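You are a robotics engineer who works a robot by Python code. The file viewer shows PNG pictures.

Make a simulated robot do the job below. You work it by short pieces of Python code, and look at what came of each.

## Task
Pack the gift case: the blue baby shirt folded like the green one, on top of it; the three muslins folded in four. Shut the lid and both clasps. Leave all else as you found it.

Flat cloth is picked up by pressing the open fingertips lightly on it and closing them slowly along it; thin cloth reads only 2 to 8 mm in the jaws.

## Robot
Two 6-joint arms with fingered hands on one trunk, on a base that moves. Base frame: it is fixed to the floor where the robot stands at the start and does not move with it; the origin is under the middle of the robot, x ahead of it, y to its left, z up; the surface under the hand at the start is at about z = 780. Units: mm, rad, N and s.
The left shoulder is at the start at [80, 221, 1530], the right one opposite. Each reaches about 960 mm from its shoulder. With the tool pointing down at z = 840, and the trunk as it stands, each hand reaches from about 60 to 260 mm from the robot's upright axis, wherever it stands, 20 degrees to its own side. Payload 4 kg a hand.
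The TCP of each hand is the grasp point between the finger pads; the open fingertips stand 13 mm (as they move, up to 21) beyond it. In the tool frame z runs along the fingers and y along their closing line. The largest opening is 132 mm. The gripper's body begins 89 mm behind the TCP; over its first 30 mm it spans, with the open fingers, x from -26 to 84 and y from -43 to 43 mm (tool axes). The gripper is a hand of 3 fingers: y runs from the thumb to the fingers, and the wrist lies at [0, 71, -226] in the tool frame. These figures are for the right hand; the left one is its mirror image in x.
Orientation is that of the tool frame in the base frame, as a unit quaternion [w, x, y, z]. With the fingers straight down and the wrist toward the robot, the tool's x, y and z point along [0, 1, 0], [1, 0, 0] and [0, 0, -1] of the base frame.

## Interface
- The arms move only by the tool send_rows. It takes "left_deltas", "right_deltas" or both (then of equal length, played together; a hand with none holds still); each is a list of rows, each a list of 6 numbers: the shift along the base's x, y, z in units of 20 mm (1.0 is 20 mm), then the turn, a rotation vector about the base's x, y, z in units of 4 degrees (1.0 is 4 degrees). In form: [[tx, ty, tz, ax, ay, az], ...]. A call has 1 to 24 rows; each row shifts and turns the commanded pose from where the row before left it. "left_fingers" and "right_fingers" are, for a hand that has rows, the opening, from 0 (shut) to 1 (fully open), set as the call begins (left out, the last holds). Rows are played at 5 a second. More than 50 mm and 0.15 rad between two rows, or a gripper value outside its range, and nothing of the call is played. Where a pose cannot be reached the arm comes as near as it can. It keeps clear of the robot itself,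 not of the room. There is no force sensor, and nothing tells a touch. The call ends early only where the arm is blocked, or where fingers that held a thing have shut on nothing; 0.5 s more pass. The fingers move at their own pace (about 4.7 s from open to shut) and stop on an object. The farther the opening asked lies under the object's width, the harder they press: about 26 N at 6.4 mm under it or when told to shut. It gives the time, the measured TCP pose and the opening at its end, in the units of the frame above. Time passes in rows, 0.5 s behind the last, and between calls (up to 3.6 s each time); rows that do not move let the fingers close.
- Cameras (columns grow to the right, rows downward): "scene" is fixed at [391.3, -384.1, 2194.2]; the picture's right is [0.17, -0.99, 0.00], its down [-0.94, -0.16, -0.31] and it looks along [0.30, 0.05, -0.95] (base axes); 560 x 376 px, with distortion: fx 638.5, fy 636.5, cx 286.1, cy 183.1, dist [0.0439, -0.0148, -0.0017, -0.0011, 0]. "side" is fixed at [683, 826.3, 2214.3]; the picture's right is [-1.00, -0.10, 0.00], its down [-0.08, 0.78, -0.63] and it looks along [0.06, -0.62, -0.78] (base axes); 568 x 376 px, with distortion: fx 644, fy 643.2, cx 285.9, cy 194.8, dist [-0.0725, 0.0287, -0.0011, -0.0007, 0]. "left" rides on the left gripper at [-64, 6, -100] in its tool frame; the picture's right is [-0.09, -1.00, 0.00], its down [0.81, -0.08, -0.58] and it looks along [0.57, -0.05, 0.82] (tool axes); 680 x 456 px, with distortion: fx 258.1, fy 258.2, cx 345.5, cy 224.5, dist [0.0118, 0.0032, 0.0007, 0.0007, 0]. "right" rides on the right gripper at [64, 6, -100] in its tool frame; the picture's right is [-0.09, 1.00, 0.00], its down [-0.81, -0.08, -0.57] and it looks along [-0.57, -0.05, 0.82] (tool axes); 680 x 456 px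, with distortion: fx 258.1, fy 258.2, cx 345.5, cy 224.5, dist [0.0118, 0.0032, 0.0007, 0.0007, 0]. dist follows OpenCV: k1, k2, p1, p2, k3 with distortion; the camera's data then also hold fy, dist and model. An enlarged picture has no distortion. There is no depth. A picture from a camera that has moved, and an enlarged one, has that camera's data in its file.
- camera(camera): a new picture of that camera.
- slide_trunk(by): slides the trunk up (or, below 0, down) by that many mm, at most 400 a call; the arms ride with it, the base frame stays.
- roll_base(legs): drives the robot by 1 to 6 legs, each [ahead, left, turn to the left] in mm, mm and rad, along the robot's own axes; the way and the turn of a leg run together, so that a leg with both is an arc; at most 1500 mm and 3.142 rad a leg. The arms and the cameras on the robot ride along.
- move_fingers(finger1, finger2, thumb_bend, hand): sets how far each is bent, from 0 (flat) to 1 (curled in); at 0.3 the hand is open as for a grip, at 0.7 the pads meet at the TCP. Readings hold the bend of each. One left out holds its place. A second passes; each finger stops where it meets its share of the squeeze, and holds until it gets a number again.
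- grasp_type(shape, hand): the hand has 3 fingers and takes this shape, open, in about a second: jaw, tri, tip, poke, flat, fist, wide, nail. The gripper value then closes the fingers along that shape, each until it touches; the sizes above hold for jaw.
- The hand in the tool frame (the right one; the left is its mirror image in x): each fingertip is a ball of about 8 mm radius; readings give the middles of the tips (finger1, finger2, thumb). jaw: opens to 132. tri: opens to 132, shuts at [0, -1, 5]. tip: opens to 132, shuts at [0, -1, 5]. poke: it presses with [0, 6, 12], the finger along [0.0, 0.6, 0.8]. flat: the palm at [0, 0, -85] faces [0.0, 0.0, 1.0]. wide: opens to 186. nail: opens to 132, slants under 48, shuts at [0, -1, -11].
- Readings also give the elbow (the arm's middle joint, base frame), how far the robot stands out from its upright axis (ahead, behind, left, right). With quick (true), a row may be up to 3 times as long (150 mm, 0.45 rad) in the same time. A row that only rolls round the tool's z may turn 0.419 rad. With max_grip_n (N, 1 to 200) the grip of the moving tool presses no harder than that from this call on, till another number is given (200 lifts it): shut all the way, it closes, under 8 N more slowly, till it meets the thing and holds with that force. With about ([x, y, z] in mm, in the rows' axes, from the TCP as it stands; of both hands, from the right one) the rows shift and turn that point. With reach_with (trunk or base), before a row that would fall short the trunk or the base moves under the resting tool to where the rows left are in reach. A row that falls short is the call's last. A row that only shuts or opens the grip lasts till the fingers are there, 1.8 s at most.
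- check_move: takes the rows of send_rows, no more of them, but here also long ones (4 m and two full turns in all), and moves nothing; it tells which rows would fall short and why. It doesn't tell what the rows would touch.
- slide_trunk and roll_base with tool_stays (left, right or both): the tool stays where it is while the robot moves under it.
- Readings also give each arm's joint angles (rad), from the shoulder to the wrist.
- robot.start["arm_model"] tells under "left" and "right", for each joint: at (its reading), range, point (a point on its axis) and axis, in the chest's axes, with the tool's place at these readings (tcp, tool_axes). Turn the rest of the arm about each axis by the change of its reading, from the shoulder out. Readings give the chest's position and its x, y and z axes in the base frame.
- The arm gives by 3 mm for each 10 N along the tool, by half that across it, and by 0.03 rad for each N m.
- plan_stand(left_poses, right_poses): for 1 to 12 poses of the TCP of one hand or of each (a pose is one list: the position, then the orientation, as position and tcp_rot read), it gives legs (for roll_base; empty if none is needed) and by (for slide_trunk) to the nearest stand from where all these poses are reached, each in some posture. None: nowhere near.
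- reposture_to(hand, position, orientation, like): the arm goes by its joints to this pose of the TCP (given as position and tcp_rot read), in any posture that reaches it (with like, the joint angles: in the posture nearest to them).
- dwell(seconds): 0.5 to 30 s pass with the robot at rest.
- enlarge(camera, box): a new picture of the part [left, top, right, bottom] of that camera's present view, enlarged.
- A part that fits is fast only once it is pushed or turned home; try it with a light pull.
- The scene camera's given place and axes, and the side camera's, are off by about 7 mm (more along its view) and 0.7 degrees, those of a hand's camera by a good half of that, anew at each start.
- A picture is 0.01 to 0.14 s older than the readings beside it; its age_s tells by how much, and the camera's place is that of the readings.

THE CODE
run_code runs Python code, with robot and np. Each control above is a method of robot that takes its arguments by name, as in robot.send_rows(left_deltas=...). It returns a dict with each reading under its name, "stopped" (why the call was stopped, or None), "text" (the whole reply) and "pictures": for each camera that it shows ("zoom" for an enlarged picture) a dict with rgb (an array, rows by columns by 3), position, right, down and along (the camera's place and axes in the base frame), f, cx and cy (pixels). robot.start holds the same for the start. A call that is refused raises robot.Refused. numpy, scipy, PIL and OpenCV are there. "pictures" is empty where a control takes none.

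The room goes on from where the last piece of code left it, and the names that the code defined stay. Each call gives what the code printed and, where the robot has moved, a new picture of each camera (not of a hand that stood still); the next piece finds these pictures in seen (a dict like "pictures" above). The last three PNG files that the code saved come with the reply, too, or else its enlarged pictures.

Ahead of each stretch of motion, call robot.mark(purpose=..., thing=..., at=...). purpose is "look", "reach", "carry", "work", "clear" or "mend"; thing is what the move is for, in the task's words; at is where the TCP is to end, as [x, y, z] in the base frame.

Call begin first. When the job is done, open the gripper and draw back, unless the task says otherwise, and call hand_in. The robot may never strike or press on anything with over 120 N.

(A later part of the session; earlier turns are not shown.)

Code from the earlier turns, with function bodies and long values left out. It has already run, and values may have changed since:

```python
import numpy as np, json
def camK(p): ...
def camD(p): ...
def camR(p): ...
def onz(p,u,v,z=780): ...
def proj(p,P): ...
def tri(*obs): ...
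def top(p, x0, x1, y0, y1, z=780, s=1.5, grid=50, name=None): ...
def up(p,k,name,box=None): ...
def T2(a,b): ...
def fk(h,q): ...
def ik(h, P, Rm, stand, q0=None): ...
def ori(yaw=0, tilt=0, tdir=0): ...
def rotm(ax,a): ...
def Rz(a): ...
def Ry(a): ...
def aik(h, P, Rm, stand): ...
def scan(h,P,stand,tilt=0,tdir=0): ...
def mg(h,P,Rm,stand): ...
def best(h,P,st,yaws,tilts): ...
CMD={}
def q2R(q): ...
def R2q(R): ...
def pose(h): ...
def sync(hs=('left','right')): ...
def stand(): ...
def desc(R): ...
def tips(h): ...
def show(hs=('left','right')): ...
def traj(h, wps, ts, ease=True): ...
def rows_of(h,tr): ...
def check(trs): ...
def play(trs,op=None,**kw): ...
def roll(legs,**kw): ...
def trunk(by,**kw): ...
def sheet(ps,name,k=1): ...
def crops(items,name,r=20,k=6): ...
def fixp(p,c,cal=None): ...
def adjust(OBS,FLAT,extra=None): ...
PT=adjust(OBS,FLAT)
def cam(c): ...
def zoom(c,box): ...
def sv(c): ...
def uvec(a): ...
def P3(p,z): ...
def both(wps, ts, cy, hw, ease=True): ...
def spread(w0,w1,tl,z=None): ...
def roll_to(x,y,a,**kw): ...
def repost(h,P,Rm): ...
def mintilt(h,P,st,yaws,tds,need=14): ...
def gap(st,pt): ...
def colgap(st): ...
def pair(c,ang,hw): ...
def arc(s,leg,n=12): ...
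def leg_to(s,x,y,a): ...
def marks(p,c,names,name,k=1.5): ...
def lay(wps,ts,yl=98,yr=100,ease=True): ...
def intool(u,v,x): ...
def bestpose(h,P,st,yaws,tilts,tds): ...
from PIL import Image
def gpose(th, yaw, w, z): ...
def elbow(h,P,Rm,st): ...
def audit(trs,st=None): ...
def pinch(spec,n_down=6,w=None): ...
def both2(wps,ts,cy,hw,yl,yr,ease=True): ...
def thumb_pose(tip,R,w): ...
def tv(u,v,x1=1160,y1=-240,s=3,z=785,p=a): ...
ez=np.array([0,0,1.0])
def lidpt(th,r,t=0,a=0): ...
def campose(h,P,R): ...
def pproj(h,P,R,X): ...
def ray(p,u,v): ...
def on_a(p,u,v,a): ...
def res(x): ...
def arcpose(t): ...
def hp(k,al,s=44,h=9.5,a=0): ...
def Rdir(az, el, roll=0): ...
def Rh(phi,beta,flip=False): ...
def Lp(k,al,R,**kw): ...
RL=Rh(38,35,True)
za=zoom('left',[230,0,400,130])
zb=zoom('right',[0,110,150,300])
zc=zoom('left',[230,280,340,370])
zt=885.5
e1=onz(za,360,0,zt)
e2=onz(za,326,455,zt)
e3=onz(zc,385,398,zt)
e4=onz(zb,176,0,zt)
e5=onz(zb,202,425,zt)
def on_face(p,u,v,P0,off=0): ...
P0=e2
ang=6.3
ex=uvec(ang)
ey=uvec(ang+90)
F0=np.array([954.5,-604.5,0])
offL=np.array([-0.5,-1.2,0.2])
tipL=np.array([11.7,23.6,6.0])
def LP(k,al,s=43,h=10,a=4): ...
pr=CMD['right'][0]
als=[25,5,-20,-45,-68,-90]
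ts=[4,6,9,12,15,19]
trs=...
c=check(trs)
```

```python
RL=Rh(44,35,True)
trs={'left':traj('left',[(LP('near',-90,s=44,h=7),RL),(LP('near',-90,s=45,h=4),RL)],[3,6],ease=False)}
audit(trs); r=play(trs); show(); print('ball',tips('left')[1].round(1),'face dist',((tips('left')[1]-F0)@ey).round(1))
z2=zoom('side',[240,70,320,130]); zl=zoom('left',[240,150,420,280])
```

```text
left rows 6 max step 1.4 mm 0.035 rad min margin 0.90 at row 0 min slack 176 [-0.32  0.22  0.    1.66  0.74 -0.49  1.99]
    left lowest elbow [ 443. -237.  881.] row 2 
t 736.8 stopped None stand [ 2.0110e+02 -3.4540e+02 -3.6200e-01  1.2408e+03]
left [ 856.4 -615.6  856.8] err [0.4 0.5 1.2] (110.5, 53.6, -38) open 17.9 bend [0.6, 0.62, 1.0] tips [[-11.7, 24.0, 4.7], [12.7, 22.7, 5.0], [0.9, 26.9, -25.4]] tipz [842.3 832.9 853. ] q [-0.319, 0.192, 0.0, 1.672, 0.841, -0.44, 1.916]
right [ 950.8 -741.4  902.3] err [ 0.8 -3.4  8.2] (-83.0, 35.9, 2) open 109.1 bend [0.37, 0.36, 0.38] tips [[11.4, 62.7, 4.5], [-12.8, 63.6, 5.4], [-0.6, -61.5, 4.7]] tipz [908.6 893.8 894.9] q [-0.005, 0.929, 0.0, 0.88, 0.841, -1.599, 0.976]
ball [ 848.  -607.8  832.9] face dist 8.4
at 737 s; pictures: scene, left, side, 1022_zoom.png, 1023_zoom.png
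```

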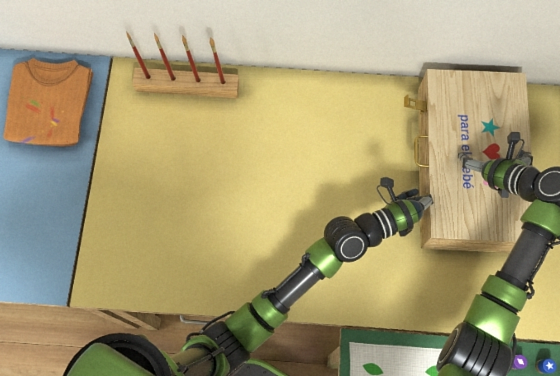

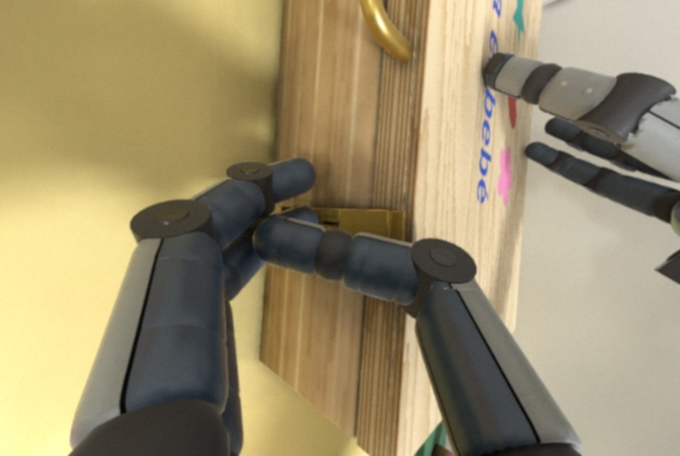

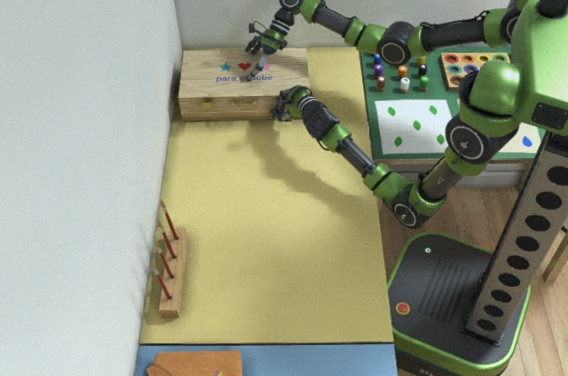

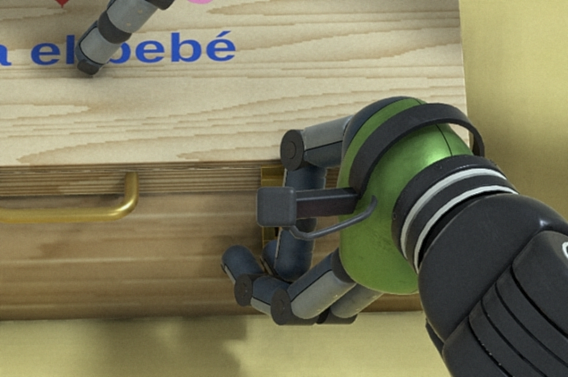

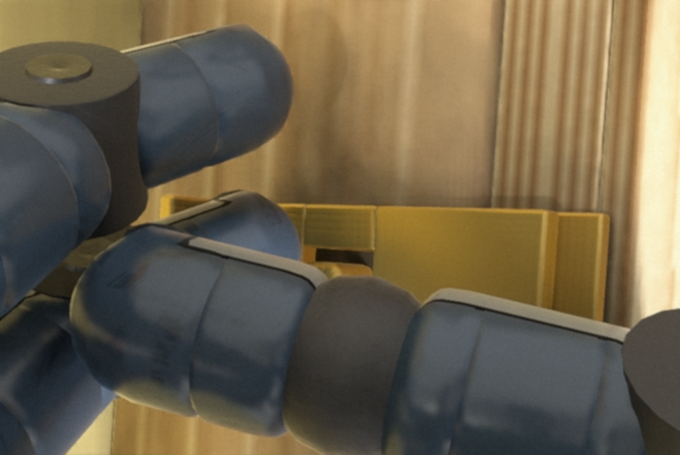

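```python
VL=cam('left'); zc=zoom('left',[230,300,450,456]); za=zoom('left',[260,0,450,130])
s1=zoom('scene',[400,55,560,265]); 
print(VL['position'].round(1), ((VL['position']-F0)@ex).round(1),((VL['position']-F0)@ey).round(1))
```

```text
[ 840.8 -533.6  935.5] -105.2 82.9
at 737 s; pictures: 1026_zoom.png, 1027_zoom.png, 1028_zoom.png
```

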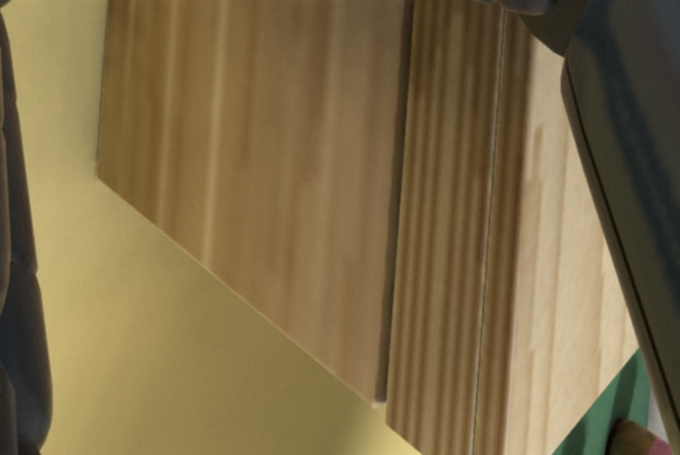

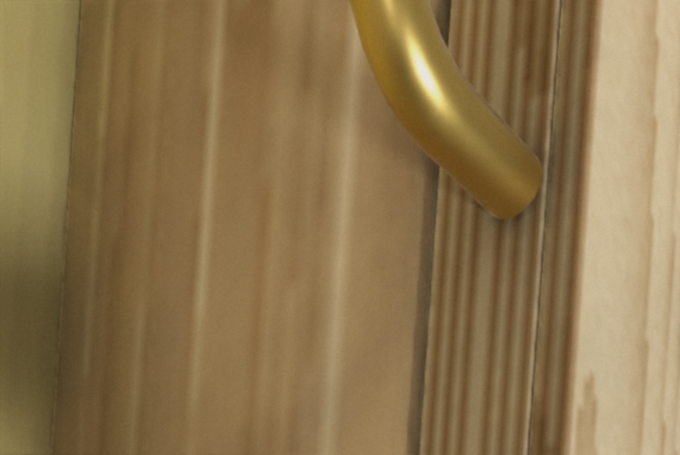

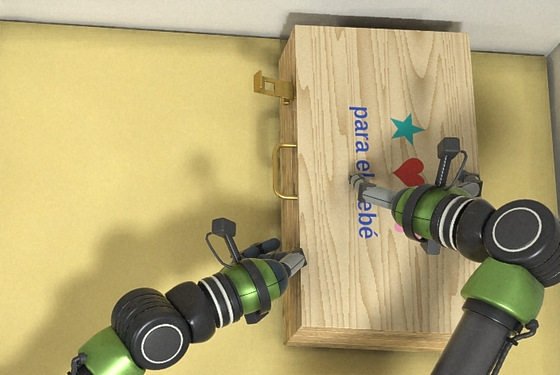

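```python
zt=885.5
pts=[onz(zc,527,100,zt),onz(zc,503,455,zt),onz(za,597,0,zt),onz(za,565,455,zt)]
for p in pts: print(p.round(1),((p-F0)@ex).round(1),((p-F0)@ey).round(1))
p=onz(zc,97,177,780); print('bottom corner',p.round(1),((p-F0)@ex).round(1),((p-F0)@ey).round(1))
print('scene corners',onz(s1,295,27,877.1).round(1),onz(s1,302,327,877.1).round(1))
print('balls',[((t-F0)@ey).round(1) for t in tips('left')], proj(VL,tips('left')).round(0))
def on_ax(p,u,v,a):
    o,d=ray(p,u,v); t=(a-(o-F0)@ex)/(d@ex); X=o+t*d; return round((X-F0)@ey,1),round(X[2],1)
for a in (-98,-97.5): print([on_ax(zl,u,v,a) for u,v in ((165,197),(303,204),(376,206),(557,212),(608,215))])
```

```text
[ 810.7 -627.5  885.5] -145.4 -7.1
[ 764.5 -633.2  885.5] -192.0 -7.6
[ 938.5 -613.4  885.5] -16.9 -7.0
[ 889.2 -619.1  885.5] -66.5 -7.4
bottom corner [ 757.6 -633.6  780. ] -198.9 -7.3
scene corners [1150.  -586.7  877.1] [ 755.2 -634.4  877.1]
balls [np.float64(19.1), np.float64(8.4), np.float64(33.2)] [[293. 177.]
 [297. 223.]
 [271. 244.]]
[(np.float64(10.3), np.float64(819.4)), (np.float64(2.0), np.float64(840.6)), (np.float64(0.7), np.float64(853.4)), (np.float64(-3.4), np.float64(878.2)), (np.float64(-6.2), np.float64(883.1))]
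[(np.float64(5.1), np.float64(811.1)), (np.float64(-3.8), np.float64(833.9)), (np.float64(-5.2), np.float64(847.6)), (np.float64(-9.6), np.float64(874.1)), (np.float64(-12.6), np.float64(879.3))]
at 737 s; pictures: none, as the robot has not moved
```

```python
F0=F0-7.0*ey; PV={'far':F0+110*ex+4*ey+[0,0,876],'near':F0-110*ex+3*ey+[0,0,876]}
robot.mark(purpose='reach',thing='far clasp',at=LP('far',25,h=40).round(0).tolist())
p0=CMD['left'][0]
trs={'left':traj('left',[(p0+ey*34+[0,0,4],RL),(p0+ey*75+ex*45+[0,0,30],RL),(p0+ey*85+ex*110+[0,0,65],RL)],[4,8,12])}
audit(trs); r=play(trs); show()
z2=zoom('side',[255,85,305,125]); z1=zoom('scene',[395,175,445,215]); VL=cam('left'); uv=proj(VL,PV['near'][None])[0]; print(uv)
```

```text
left rows 12 max step 21.8 mm 0.000 rad min margin 0.80 at row 6 min slack 177 [-0.15  0.16  0.    1.76  0.99 -0.6   1.81]
    left lowest elbow [ 430. -218.  875.] row 4 !!! LOW
t 740.8 stopped None stand [ 2.0110e+02 -3.4530e+02 -3.6200e-01  1.2408e+03]
left [ 955.5 -520.3  920.9] err [-0.5 -0.7  0.3] (110.7, 53.9, -38) open 17.9 bend [0.6, 0.6, 1.0] tips [[-11.7, 24.0, 4.7], [12.4, 25.1, 6.1], [0.9, 26.9, -25.4]] tipz [906.4 894.8 916.9] q [-0.033, 0.326, 0.0, 1.676, 1.026, -0.733, 1.822]
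right [ 950.4 -740.9  902.1] err [ 0.4 -2.9  8. ] (-83.0, 35.8, 2) open 110.4 bend [0.37, 0.37, 0.36] tips [[11.4, 62.7, 4.5], [-11.9, 61.8, 4.6], [-0.3, -64.1, 3.9]] tipz [908.4 894.7 895.4] q [-0.005, 0.925, 0.0, 0.887, 0.841, -1.602, 0.979]
[369.73530926 367.6082242 ]
at 741 s; pictures: scene, left, side, 1030_zoom.png, 1031_zoom.png
```

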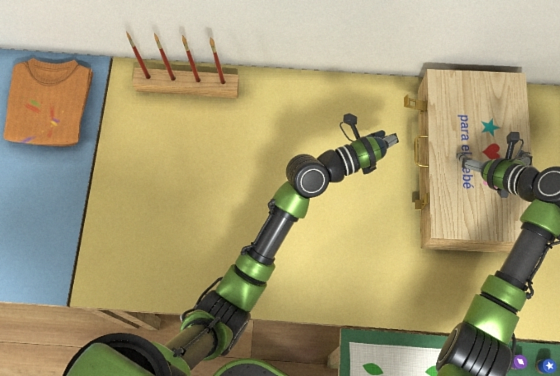

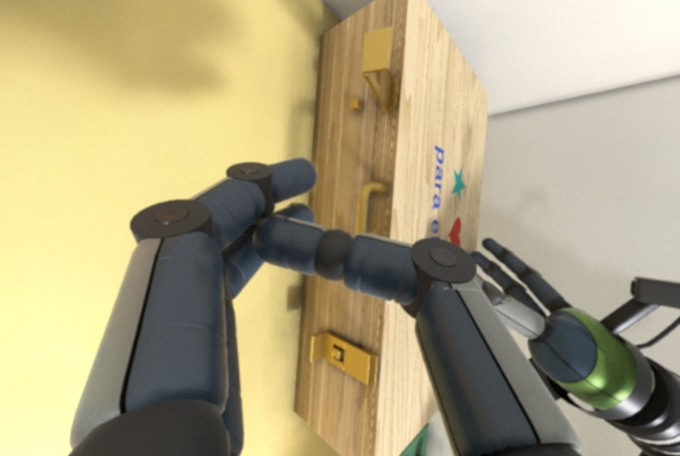

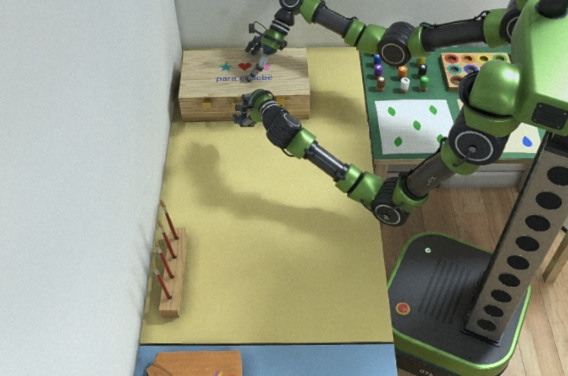

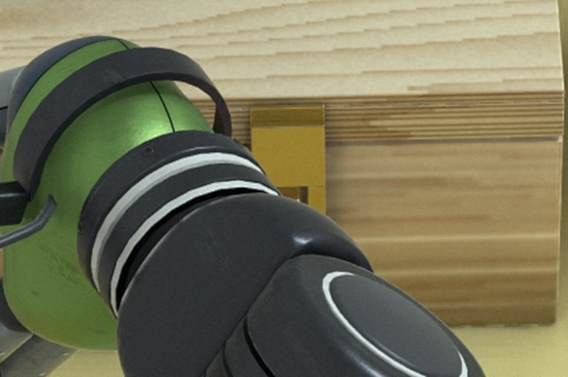

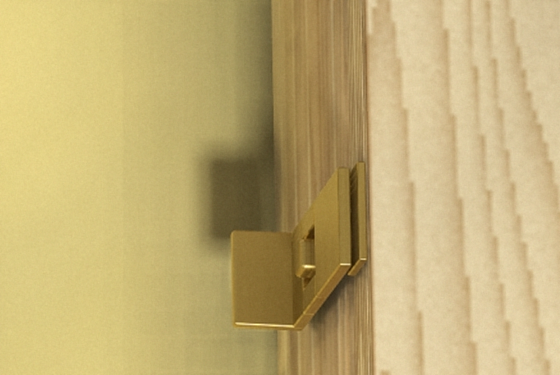

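```python
zl=zoom('left',[295,320,395,395])
Pt=PV['near']-11.5*ex+np.array([-1.3,0.8,-8.7])
for al in (-90,-85,-80):
    d=np.cos(np.radians(al))*ey+np.sin(np.radians(al))*ez
    uv=proj(z1,np.array([Pt,Pt+56*d])); print(al,uv.round(0),(uv[1]-uv[0]).round(1))
for al in (-90,-85,-80):
    d=np.cos(np.radians(al))*ey+np.sin(np.radians(al))*ez
    Pf=PV['near']+11.5*ex; uv=proj(zl,np.array([Pf,Pf+56*d])); print('L',al,uv.round(0),(uv[1]-uv[0]).round(1))
```

```text
-90 [[348. 268.]
 [299. 335.]] [-49.1  66.4]
-85 [[348. 268.]
 [279. 333.]] [-69.3  65. ]
-80 [[348. 268.]
 [259. 331.]] [-88.9  63.1]
L -90 [[497. 203.]
 [214.  62.]] [-283.8 -141.1]
L -85 [[497. 203.]
 [191.  70.]] [-306.4 -132.9]
L -80 [[497. 203.]
 [170.  80.]] [-327.6 -123.5]
at 741 s; pictures: 1034_zoom.png
```

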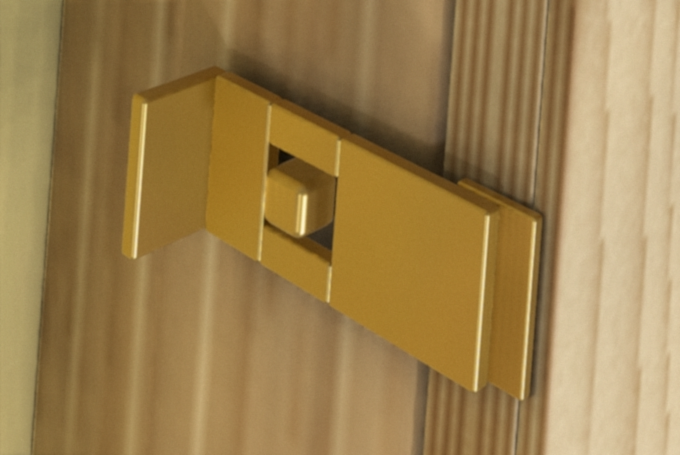

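```python
zl=zoom('left',[320,15,440,125])
for k,P in (('stud',PV['far']+6*ey+[0,0,-34]),('pivot',PV['far']),('lip bot',hp('far',20,56,-1.5)),('lip top',hp('far',20,56,15))):
    print(k,proj(zl,P[None]).round(0))
```

```text
stud [[228. 370.]]
pivot [[379. 336.]]
lip bot [[279. 152.]]
lip top [[390. 129.]]
at 741 s; pictures: 1035_zoom.png
```

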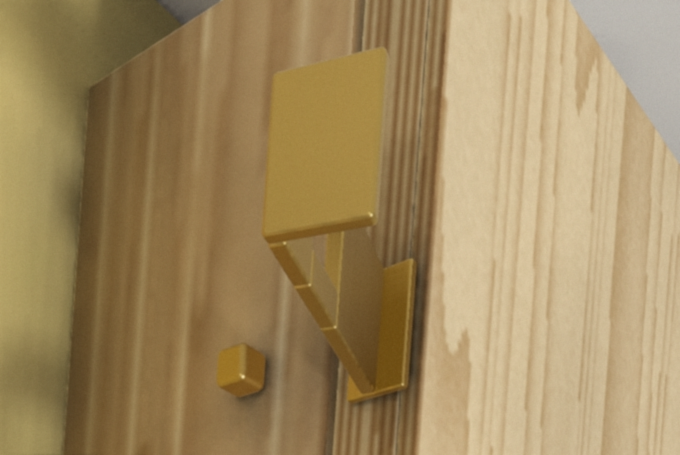

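```python
RL=Rh(42,35,True); tipL=np.array([12.0,24.0,5.6]); offL=np.array([-0.5,-0.9,0.2])
robot.mark(purpose='work',thing='far clasp',at=LP('far',-90).round(0).tolist())
als=[25,5,-20,-45,-68,-90]; ts=[11,13,16,19,21,24]
wps=[(LP('far',22,s=70,h=38,a=-40),RL),(LP('far',22,s=46,h=40,a=2),RL)]+[(LP('far',al,s=44,h=(16 if al==25 else 10)),RL) for al in als]
trs={'left':traj('left',wps,[4,8]+ts)}
audit(trs); c=check(trs)
if 'every row is in reach' in c['text']:
    r=play(trs); show(); print('ball',tips('left')[1].round(1),'face dist',((tips('left')[1]-F0)@ey-1).round(1))
    z2=zoom('side',[175,70,255,130]); z1=zoom('scene',[395,70,465,130]); zl=zoom('left',[240,150,420,280])
```

```text
left rows 24 max step 27.9 mm 0.009 rad min margin 0.70 at row 23 min slack 25 [-0.07  0.78  0.    0.74  1.59 -0.57  1.08]
    left lowest elbow [ 517. -235.  907.] row 0 
every row is in reach
left fingertips at the last pose, as now bent (base frame): [[1085.0, -573.0, 843.0], [1067.0, -584.0, 831.0], [1057.0, -562.0, 854.0]]
t 746.1 stopped None stand [ 2.0100e+02 -3.4510e+02 -3.6200e-01  1.2409e+03]
left [1074.8 -589.5  859.7] err [-0.4  4.   3.3] (110.1, 52.2, -37) open 17.9 bend [0.6, 0.6, 1.0] tips [[-11.7, 24.0, 4.7], [12.4, 25.1, 6.1], [0.9, 26.9, -25.4]] tipz [845.9 834.  857. ] q [-0.07, 0.744, 0.0, 0.824, 1.501, -0.569, 1.182]
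right [ 949.8 -738.6  902.4] err [-0.2 -0.6  8.3] (-83.0, 35.9, 2) open 110.4 bend [0.37, 0.37, 0.37] tips [[11.6, 63.3, 6.1], [-11.8, 62.5, 5.3], [-0.5, -61.4, 5.1]] tipz [907.7 894.6 894.6] q [-0.007, 0.925, 0.0, 0.881, 0.84, -1.599, 0.977]
ball [1067.  -579.6  834. ] face dist 18.4
at 746 s; pictures: scene, left, side, 1038_zoom.png, 1039_zoom.png, 1040_zoom.png
```

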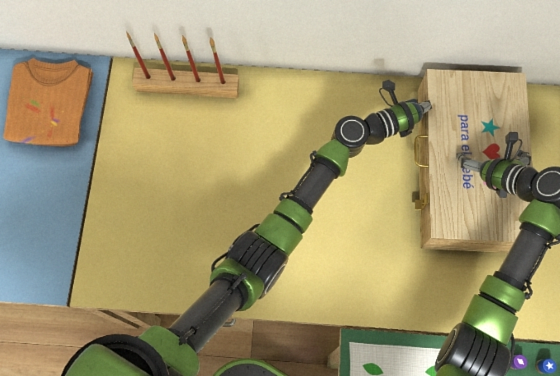

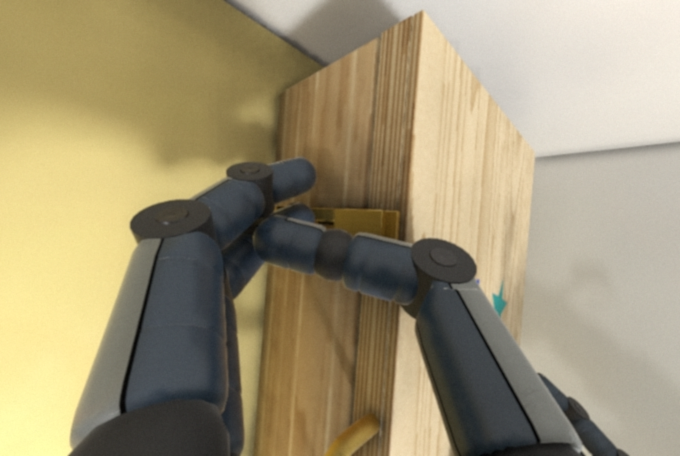

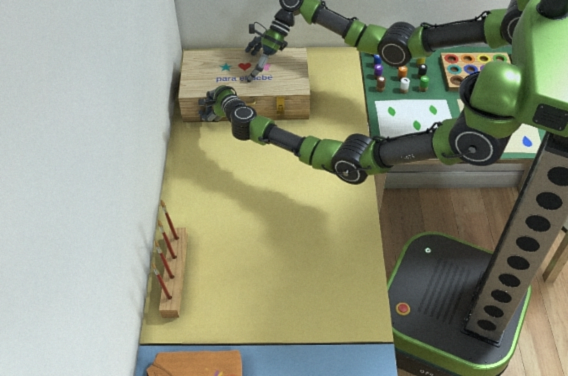

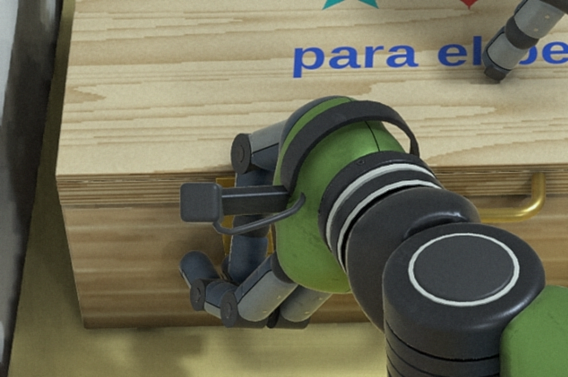

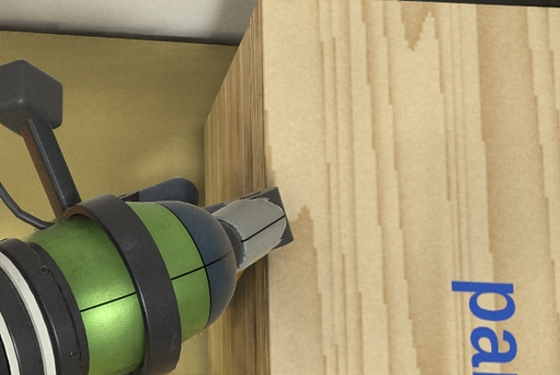

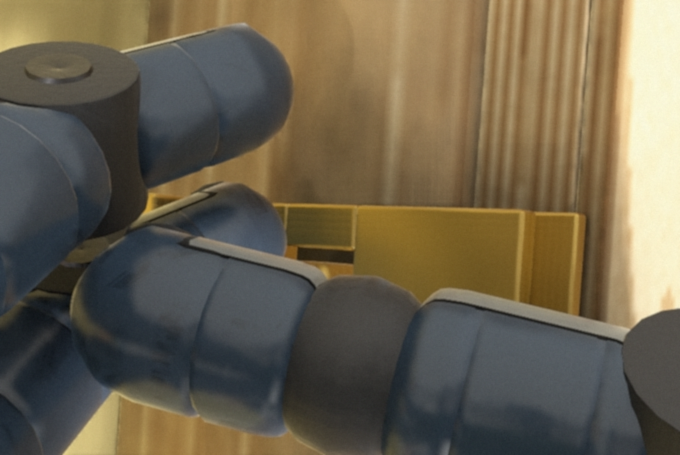

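```python
def face_now(p):
    # top front edge seen in the left camera
    return p
zq0=zoom('left',[360,0,460,130])
trs={'left':traj('left',[(LP('far',-90,s=45,h=6),RL),(LP('far',-90,s=45,h=6),RL)],[3,5],ease=False)}
r=play(trs); show(); print('ball',tips('left')[1].round(1),'face dist',((tips('left')[1]-F0)@ey-1).round(1))
zq1=zoom('left',[360,0,460,130]); zl=zoom('left',[240,150,420,280])
```

```text
t 747.8 stopped None stand [ 2.0110e+02 -3.4540e+02 -3.6400e-01  1.2408e+03]
left [1076.5 -599.5  856.9] err [ 0.8 -2.   1.5] (109.9, 52.7, -37) open 17.9 bend [0.6, 0.62, 1.0] tips [[-11.7, 24.0, 4.7], [11.8, 22.0, 5.0], [0.9, 26.9, -25.4]] tipz [843.1 834.1 854. ] q [-0.079, 0.757, 0.0, 0.789, 1.546, -0.562, 1.129]
right [ 950.  -742.   901.9] err [ 0.  -4.   7.8] (-83.0, 35.8, 2) open 111.0 bend [0.37, 0.37, 0.37] tips [[11.6, 63.3, 6.1], [-11.8, 62.5, 5.3], [0.0, -64.5, 3.8]] tipz [907.2 894.1 895.3] q [-0.005, 0.923, 0.0, 0.89, 0.84, -1.604, 0.981]
ball [1068.9 -591.1  834.1] face dist 6.7
at 748 s; pictures: scene, right, left, side, 1042_zoom.png, 1044_zoom.png, 1045_zoom.png
```

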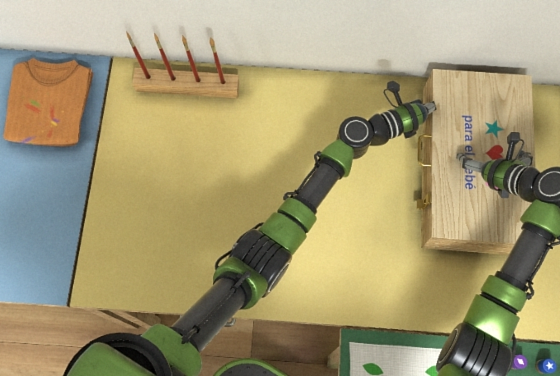

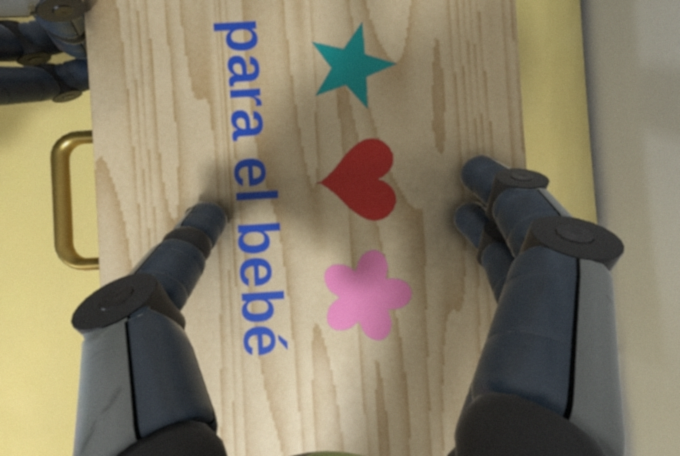

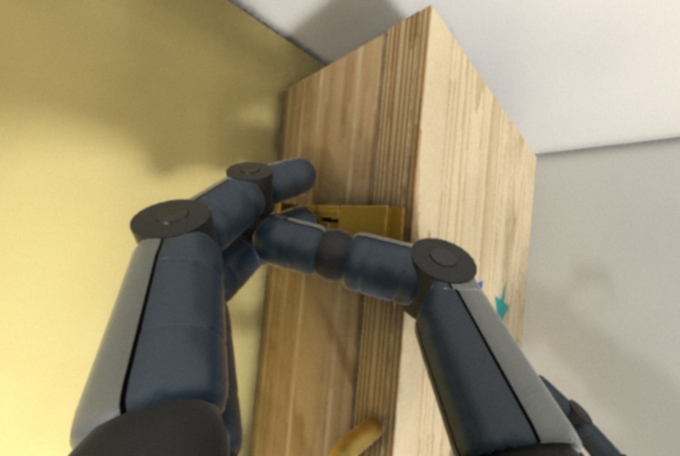

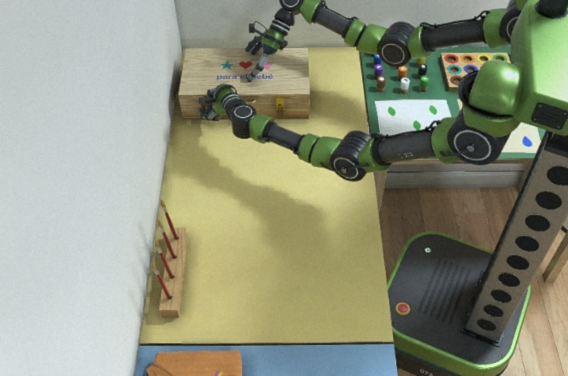

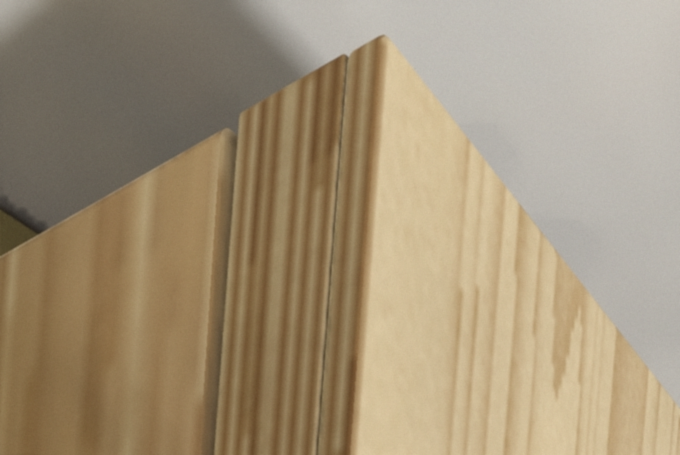

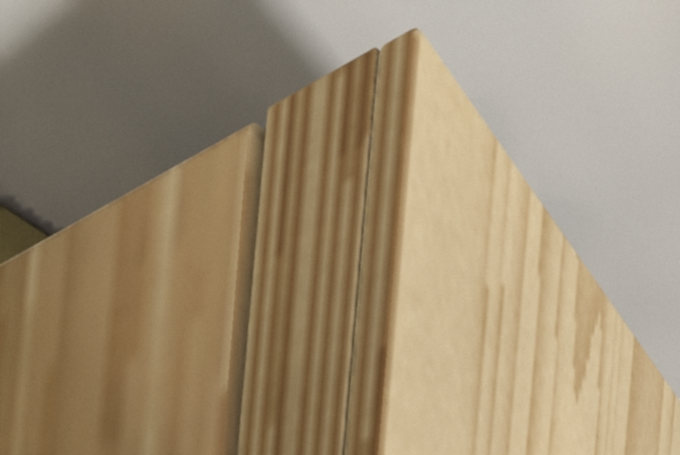

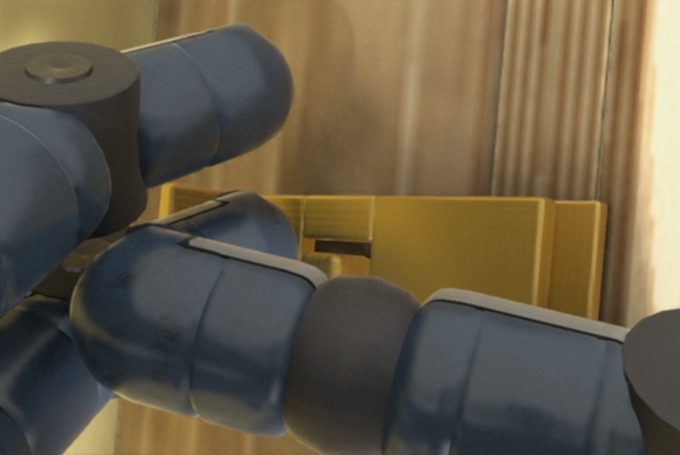

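```python
for n,zq,uv in (('before',zq0,((386,35),(350,455))),('after',zq1,((418,28),(385,455)))):
    P=[onz(zq,*p,885.5) for p in uv]; print(n,[((p-F0)@ex).round(1) for p in P],[((p-F0)@ey).round(1) for p in P])
robot.mark(purpose='clear',thing='far clasp',at=[930,-480,925])
p0=CMD['left'][0]
trs={'left':traj('left',[(p0+ey*36+[0,0,4],RL),(p0+ey*80-ex*40+[0,0,30],RL),(p0+ey*115-ex*110+[0,0,62],RL)],[4,8,13])}
audit(trs); r=play(trs); show()
z1=zoom('scene',[400,80,450,120]); VL=cam('left'); uv=proj(VL,(PV['far']-9*ey+[0,0,-28])[None])[0]; print(uv)
zl=zoom('left',[uv[0]-50,max(0,uv[1]-38),uv[0]+50,uv[1]+38]); z2=zoom('side',[185,80,235,125])
```

```text
before [np.float64(200.8), np.float64(153.7)] [np.float64(2.2), np.float64(2.9)]
after [np.float64(202.2), np.float64(154.2)] [np.float64(-11.0), np.float64(-10.5)]
left rows 13 max step 20.6 mm 0.000 rad min margin 0.70 at row 0 min slack 25 [-0.07  0.78  0.    0.74  1.59 -0.57  1.08]
    left lowest elbow [ 500. -221.  897.] row 12 
t 751.2 stopped None stand [ 2.0100e+02 -3.4530e+02 -3.6200e-01  1.2408e+03]
left [ 952.9 -496.   917.2] err [-0.8 -0.8 -0.2] (110.2, 52.7, -37) open 17.9 bend [0.6, 0.6, 1.0] tips [[-11.7, 24.0, 4.7], [12.1, 24.2, 5.7], [0.9, 26.9, -25.4]] tipz [903.3 892.3 914.2] q [0.007, 0.302, 0.0, 1.716, 1.018, -0.787, 1.822]
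right [ 949.7 -741.3  902.2] err [-0.3 -3.3  8.1] (-82.8, 35.8, 2) open 111.7 bend [0.37, 0.37, 0.36] tips [[11.6, 63.3, 6.1], [-11.9, 62.7, 5.2], [-0.5, -64.8, 4.1]] tipz [907.4 894.4 895.1] q [-0.005, 0.925, 0.0, 0.885, 0.84, -1.606, 0.977]
[391.78596932 118.07243166]
at 751 s; pictures: scene, left, side, 1048_zoom.png, 1050_zoom.png, 1051_zoom.png
```

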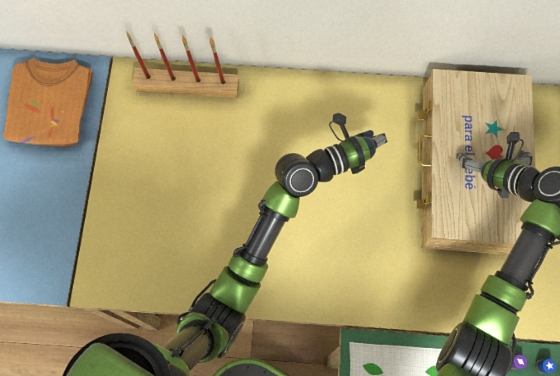

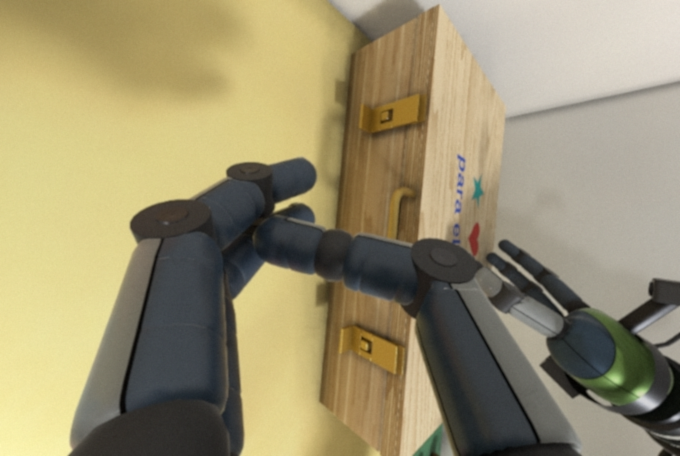

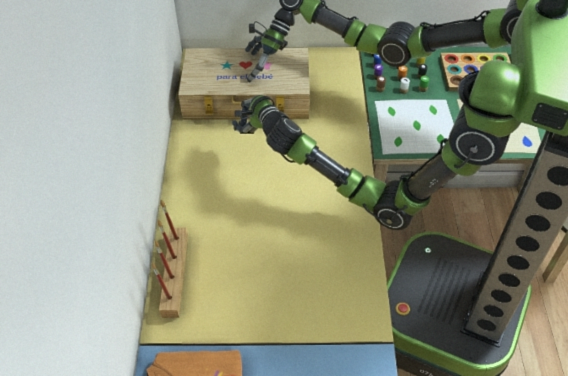

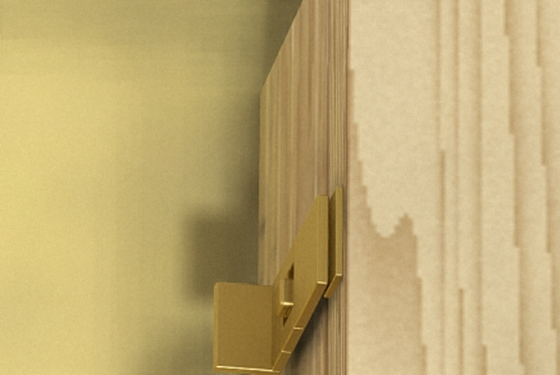

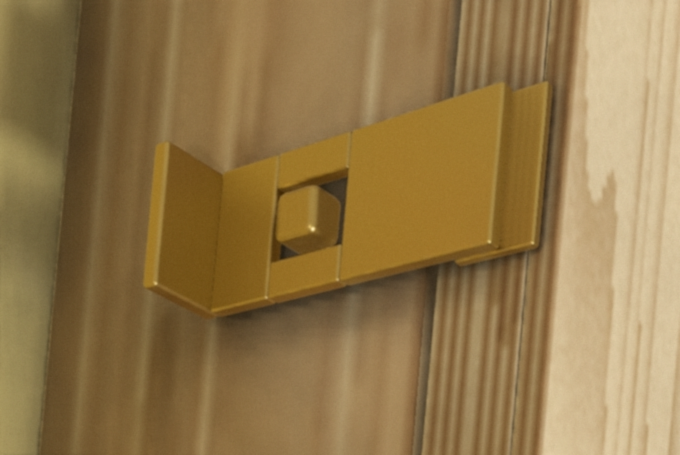

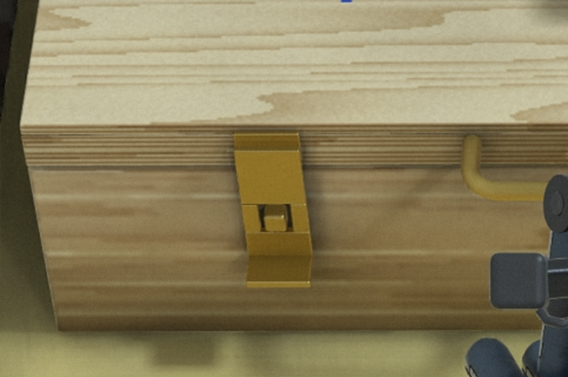

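```python
Pn=PV['far']-12*ey-11.5*ex
print('far seen L',np.array([215,317])-[497,250], 67/-282, 'scene',np.array([278,372])-[327,283])
for al in (-93,-90,-87,-85):
    d=np.cos(np.radians(al))*ey+np.sin(np.radians(al))*ez
    uv=proj(zl,np.array([Pn,Pn+56*d])); v=uv[1]-uv[0]; us=proj(z1,np.array([Pn,Pn+56*d])+[-1.3,0.8,-8.7]); print(al,uv.round(0).tolist(),v.round(1),round(v[1]/v[0],3),(us[1]-us[0]).round(1))
zn=zoom('left',[322,312,422,388]); zs=zoom('scene',[398,178,448,218])
```

```text
far seen L [-282   67] -0.2375886524822695 scene [-49  89]
-93 [[502.0, 266.0], [222.0, 341.0]] [-279.3   75.5] -0.27 [-36.5  94.5]
-90 [[502.0, 266.0], [212.0, 337.0]] [-290.2   70.7] -0.244 [-48.2  94. ]
-87 [[502.0, 266.0], [201.0, 332.0]] [-300.6   65.6] -0.218 [-59.8  93.2]
-85 [[502.0, 266.0], [194.0, 328.0]] [-307.3   62.1] -0.202 [-67.5  92.6]
at 751 s; pictures: 1053_zoom.png, 1054_zoom.png
```

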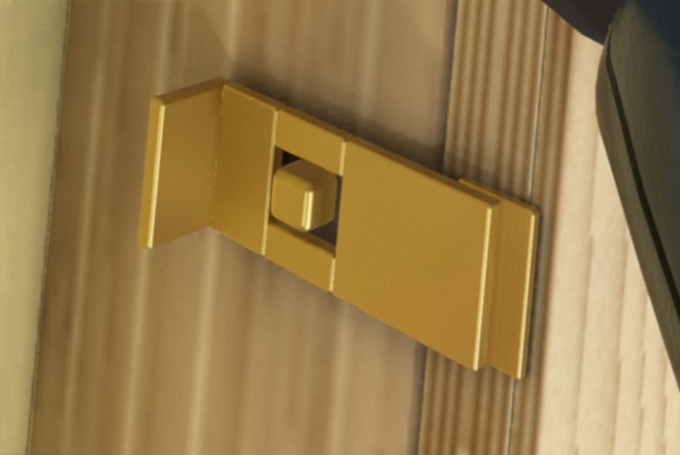

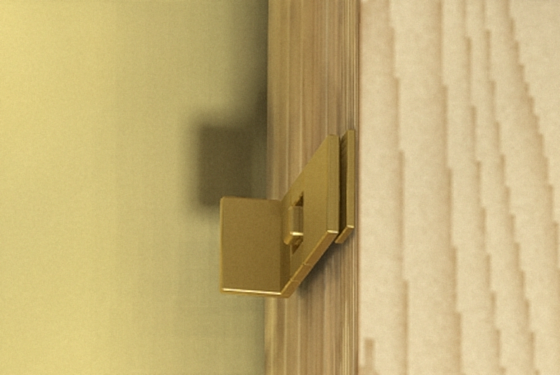

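```python
def tilt_of(p,a,b):
    n=np.cross(ray(p,*a)[1],ray(p,*b)[1]); n/=np.linalg.norm(n)
    # direction -ez*cos+ey*sin lies in the plane
    return round(np.degrees(np.arctan((n@ez)/(n@ey))),2), round(abs(n@ey),2)
print('far hasp',tilt_of(zl,(502,84),(222,175)),tilt_of(zl,(490,245),(211,313)))
print('near hasp',tilt_of(zn,(491,208),(224,85)),tilt_of(zn,(476,369),(210,226)))
ze=zoom('left',[345,0,450,70]); zf=zoom('left',[310,385,410,456])
```

```text
far hasp (np.float64(0.88), np.float64(0.51)) (np.float64(1.32), np.float64(0.43))
near hasp (np.float64(-0.63), np.float64(0.46)) (np.float64(0.47), np.float64(0.54))
at 751 s; pictures: 1055_zoom.png, 1056_zoom.png
```

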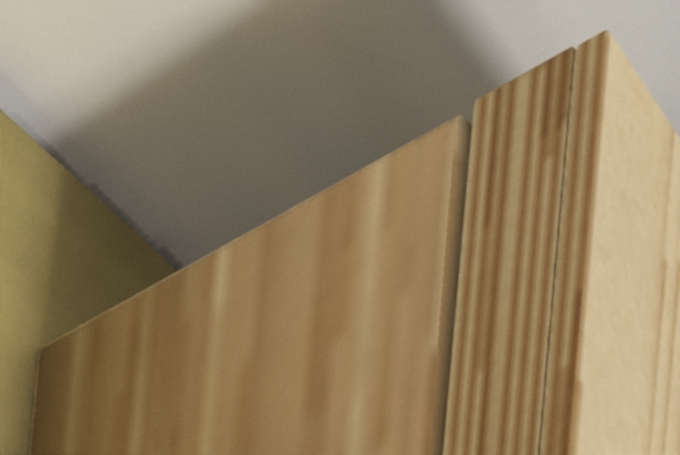

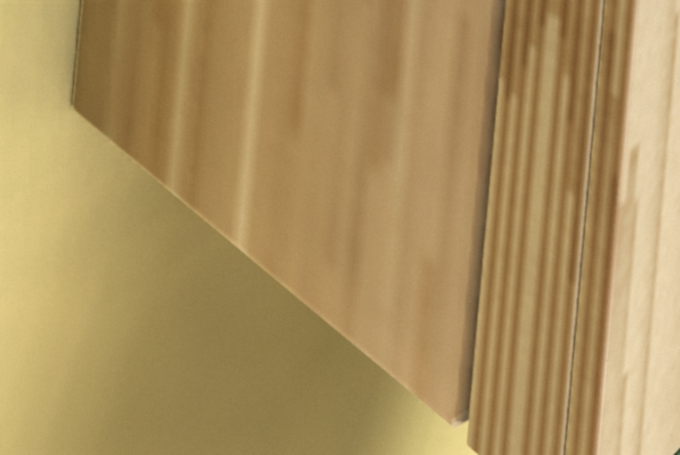

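```python
print('case corners',tilt_of(ze,(458,114),(42,349)),tilt_of(zf,(455,426),(73,106)))
robot.mark(purpose='clear',thing='gift case',at=[790,-720,1010])
pr=CMD['right'][0]; pl=CMD['left'][0]
trs={'right':traj('right',[(pr+[0,0,30],None),((880,-735,985),None),((790,-720,1010),Rh(4,38))],[4,9,15]),
     'left':traj('left',[((900,-440,945),Rh(32,32,True)),((810,-360,985),Rh(18,28,True))],[7,15])}
audit(trs); c=check(trs)
if 'every row is in reach' in c['text']:
    r=play(trs,op={'left':110,'right':110}); show()
    z2=zoom('side',[165,35,325,135]); z1=zoom('scene',[400,55,560,265])
```

```text
case corners (np.float64(0.2), np.float64(0.69)) (np.float64(-0.02), np.float64(0.71))
right rows 15 max step 24.0 mm 0.010 rad min margin 0.00 at row 14 min slack 35 [ 0.07  0.63  0.    1.79  0.99 -2.01  1.39]
left rows 15 max step 18.8 mm 0.034 rad min margin 0.24 at row 14 min slack 192 [ 0.14  0.24  0.    2.33  0.72 -1.61  2.21]
    right lowest elbow [ 427. -686.  961.] row 14 
    left lowest elbow [ 478. -196.  886.] row 13 
every row is in reach
left fingertips at the last pose, as now bent (base frame): [[820.0, -336.0, 979.0], [800.0, -342.0, 967.0], [794.0, -330.0, 998.0]]
right fingertips at the last pose, as now bent (base frame): [[810.0, -781.0, 1016.0], [791.0, -783.0, 1002.0], [786.0, -657.0, 1002.0]]
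t 755.4 stopped None stand [ 2.0110e+02 -3.4530e+02 -3.6200e-01  1.2407e+03]
left [ 809.9 -361.   984.9] err [-0.1 -1.  -0.1] (100.9, 32.9, -23) open 108.5 bend [0.37, 0.37, 0.37] tips [[-12.2, 61.8, 4.9], [12.3, 62.0, 4.2], [0.4, -64.1, 3.1]] tipz [ 967.3  956.8 1001.8] q [0.138, 0.227, 0.0, 2.354, 0.712, -1.62, 2.218]
right [ 791.  -721.1 1008.6] err [ 1.  -1.1 -1.4] (-82.5, 38.2, 1) open 111.4 bend [0.37, 0.37, 0.36] tips [[11.6, 63.3, 6.1], [-12.2, 63.2, 4.7], [-0.5, -64.8, 4.1]] tipz [1015.2 1001.6 1000.7] q [0.073, 0.62, 0.0, 1.812, 0.995, -2.012, 1.403]
at 755 s; pictures: scene, right, left, side, 1059_zoom.png, 1060_zoom.png
```

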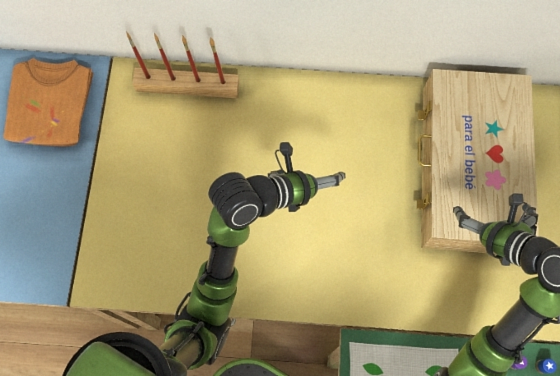

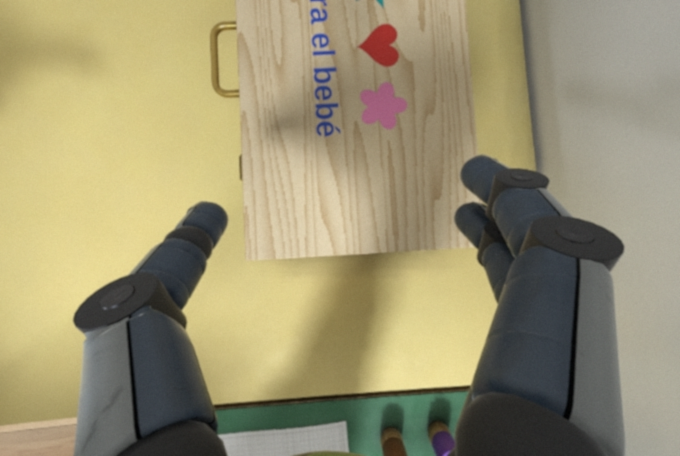

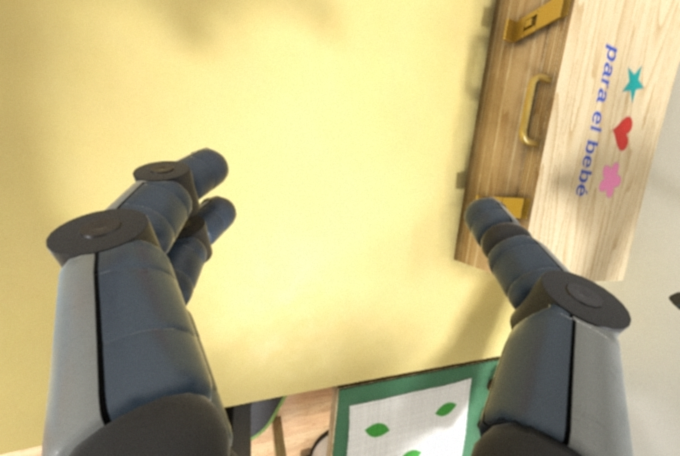

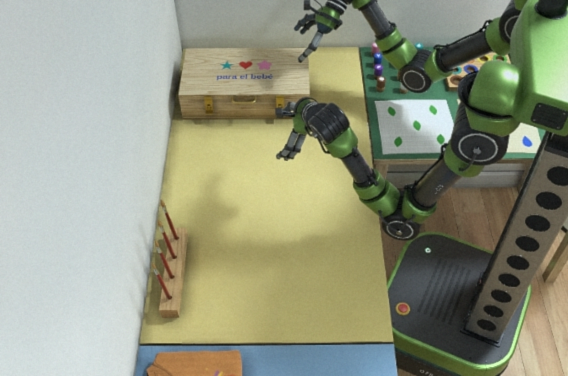

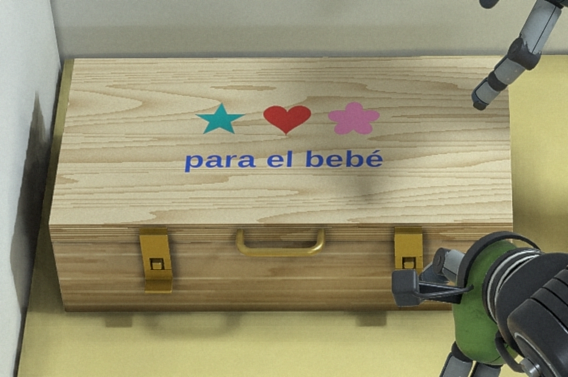

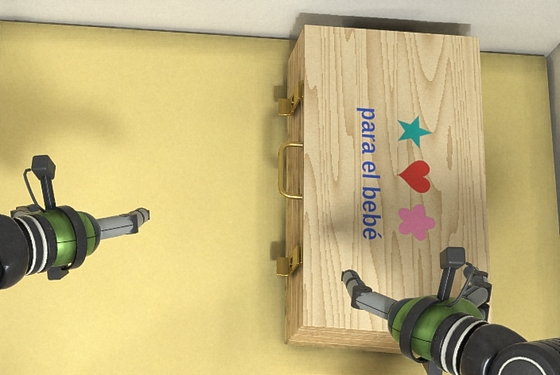

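```python
a=cam('scene'); b=cam('side')
print('case front corners now',onz(z1,303,25,877.1).round(0),onz(z1,304,325,877.1).round(0),'start',PT['c1'].round(0),PT['c2'].round(0))
s0=robot.start['pictures']
Image.fromarray(np.vstack([np.hstack([s0['scene']['rgb'],a['rgb']])[:, :1120],np.hstack([s0['side']['rgb'],b['rgb']])[:, :1120]])).save('cmp.png')
```

```text
case front corners now [1155. -597.  877.] [ 758. -636.  877.] start [1155. -588.  857.] [ 759. -625.  859.]
at 755 s; pictures: cmp.png
```

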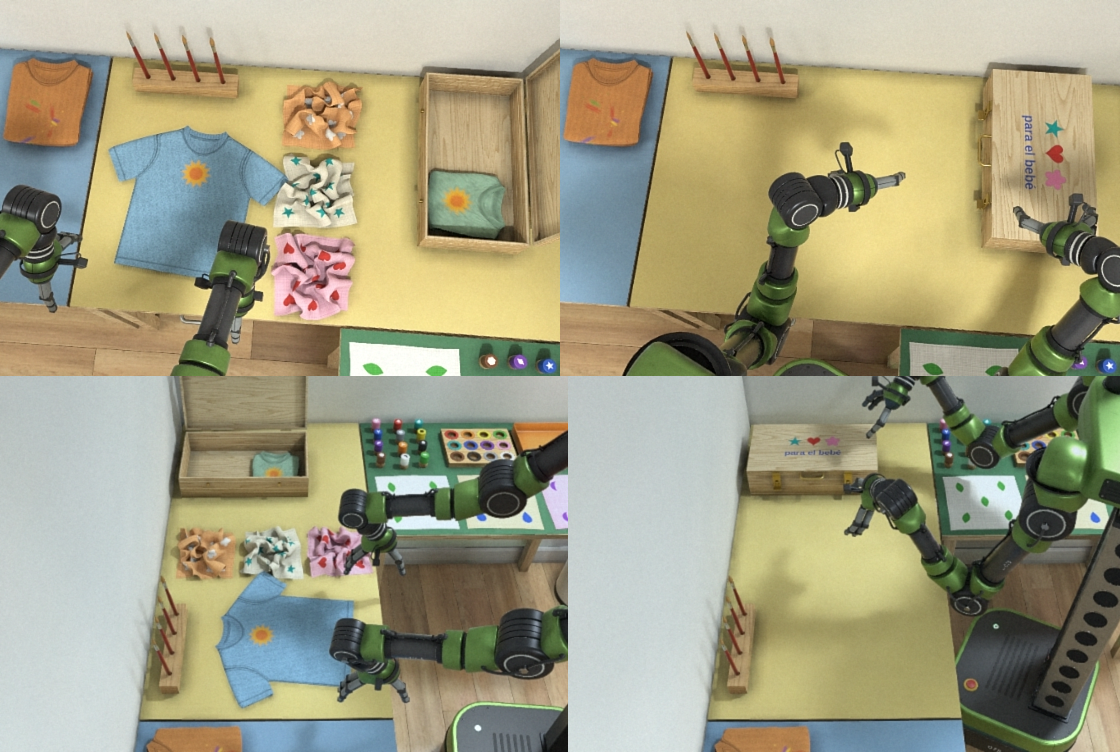

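Request:
hand_in()

```text
Handed in.
```

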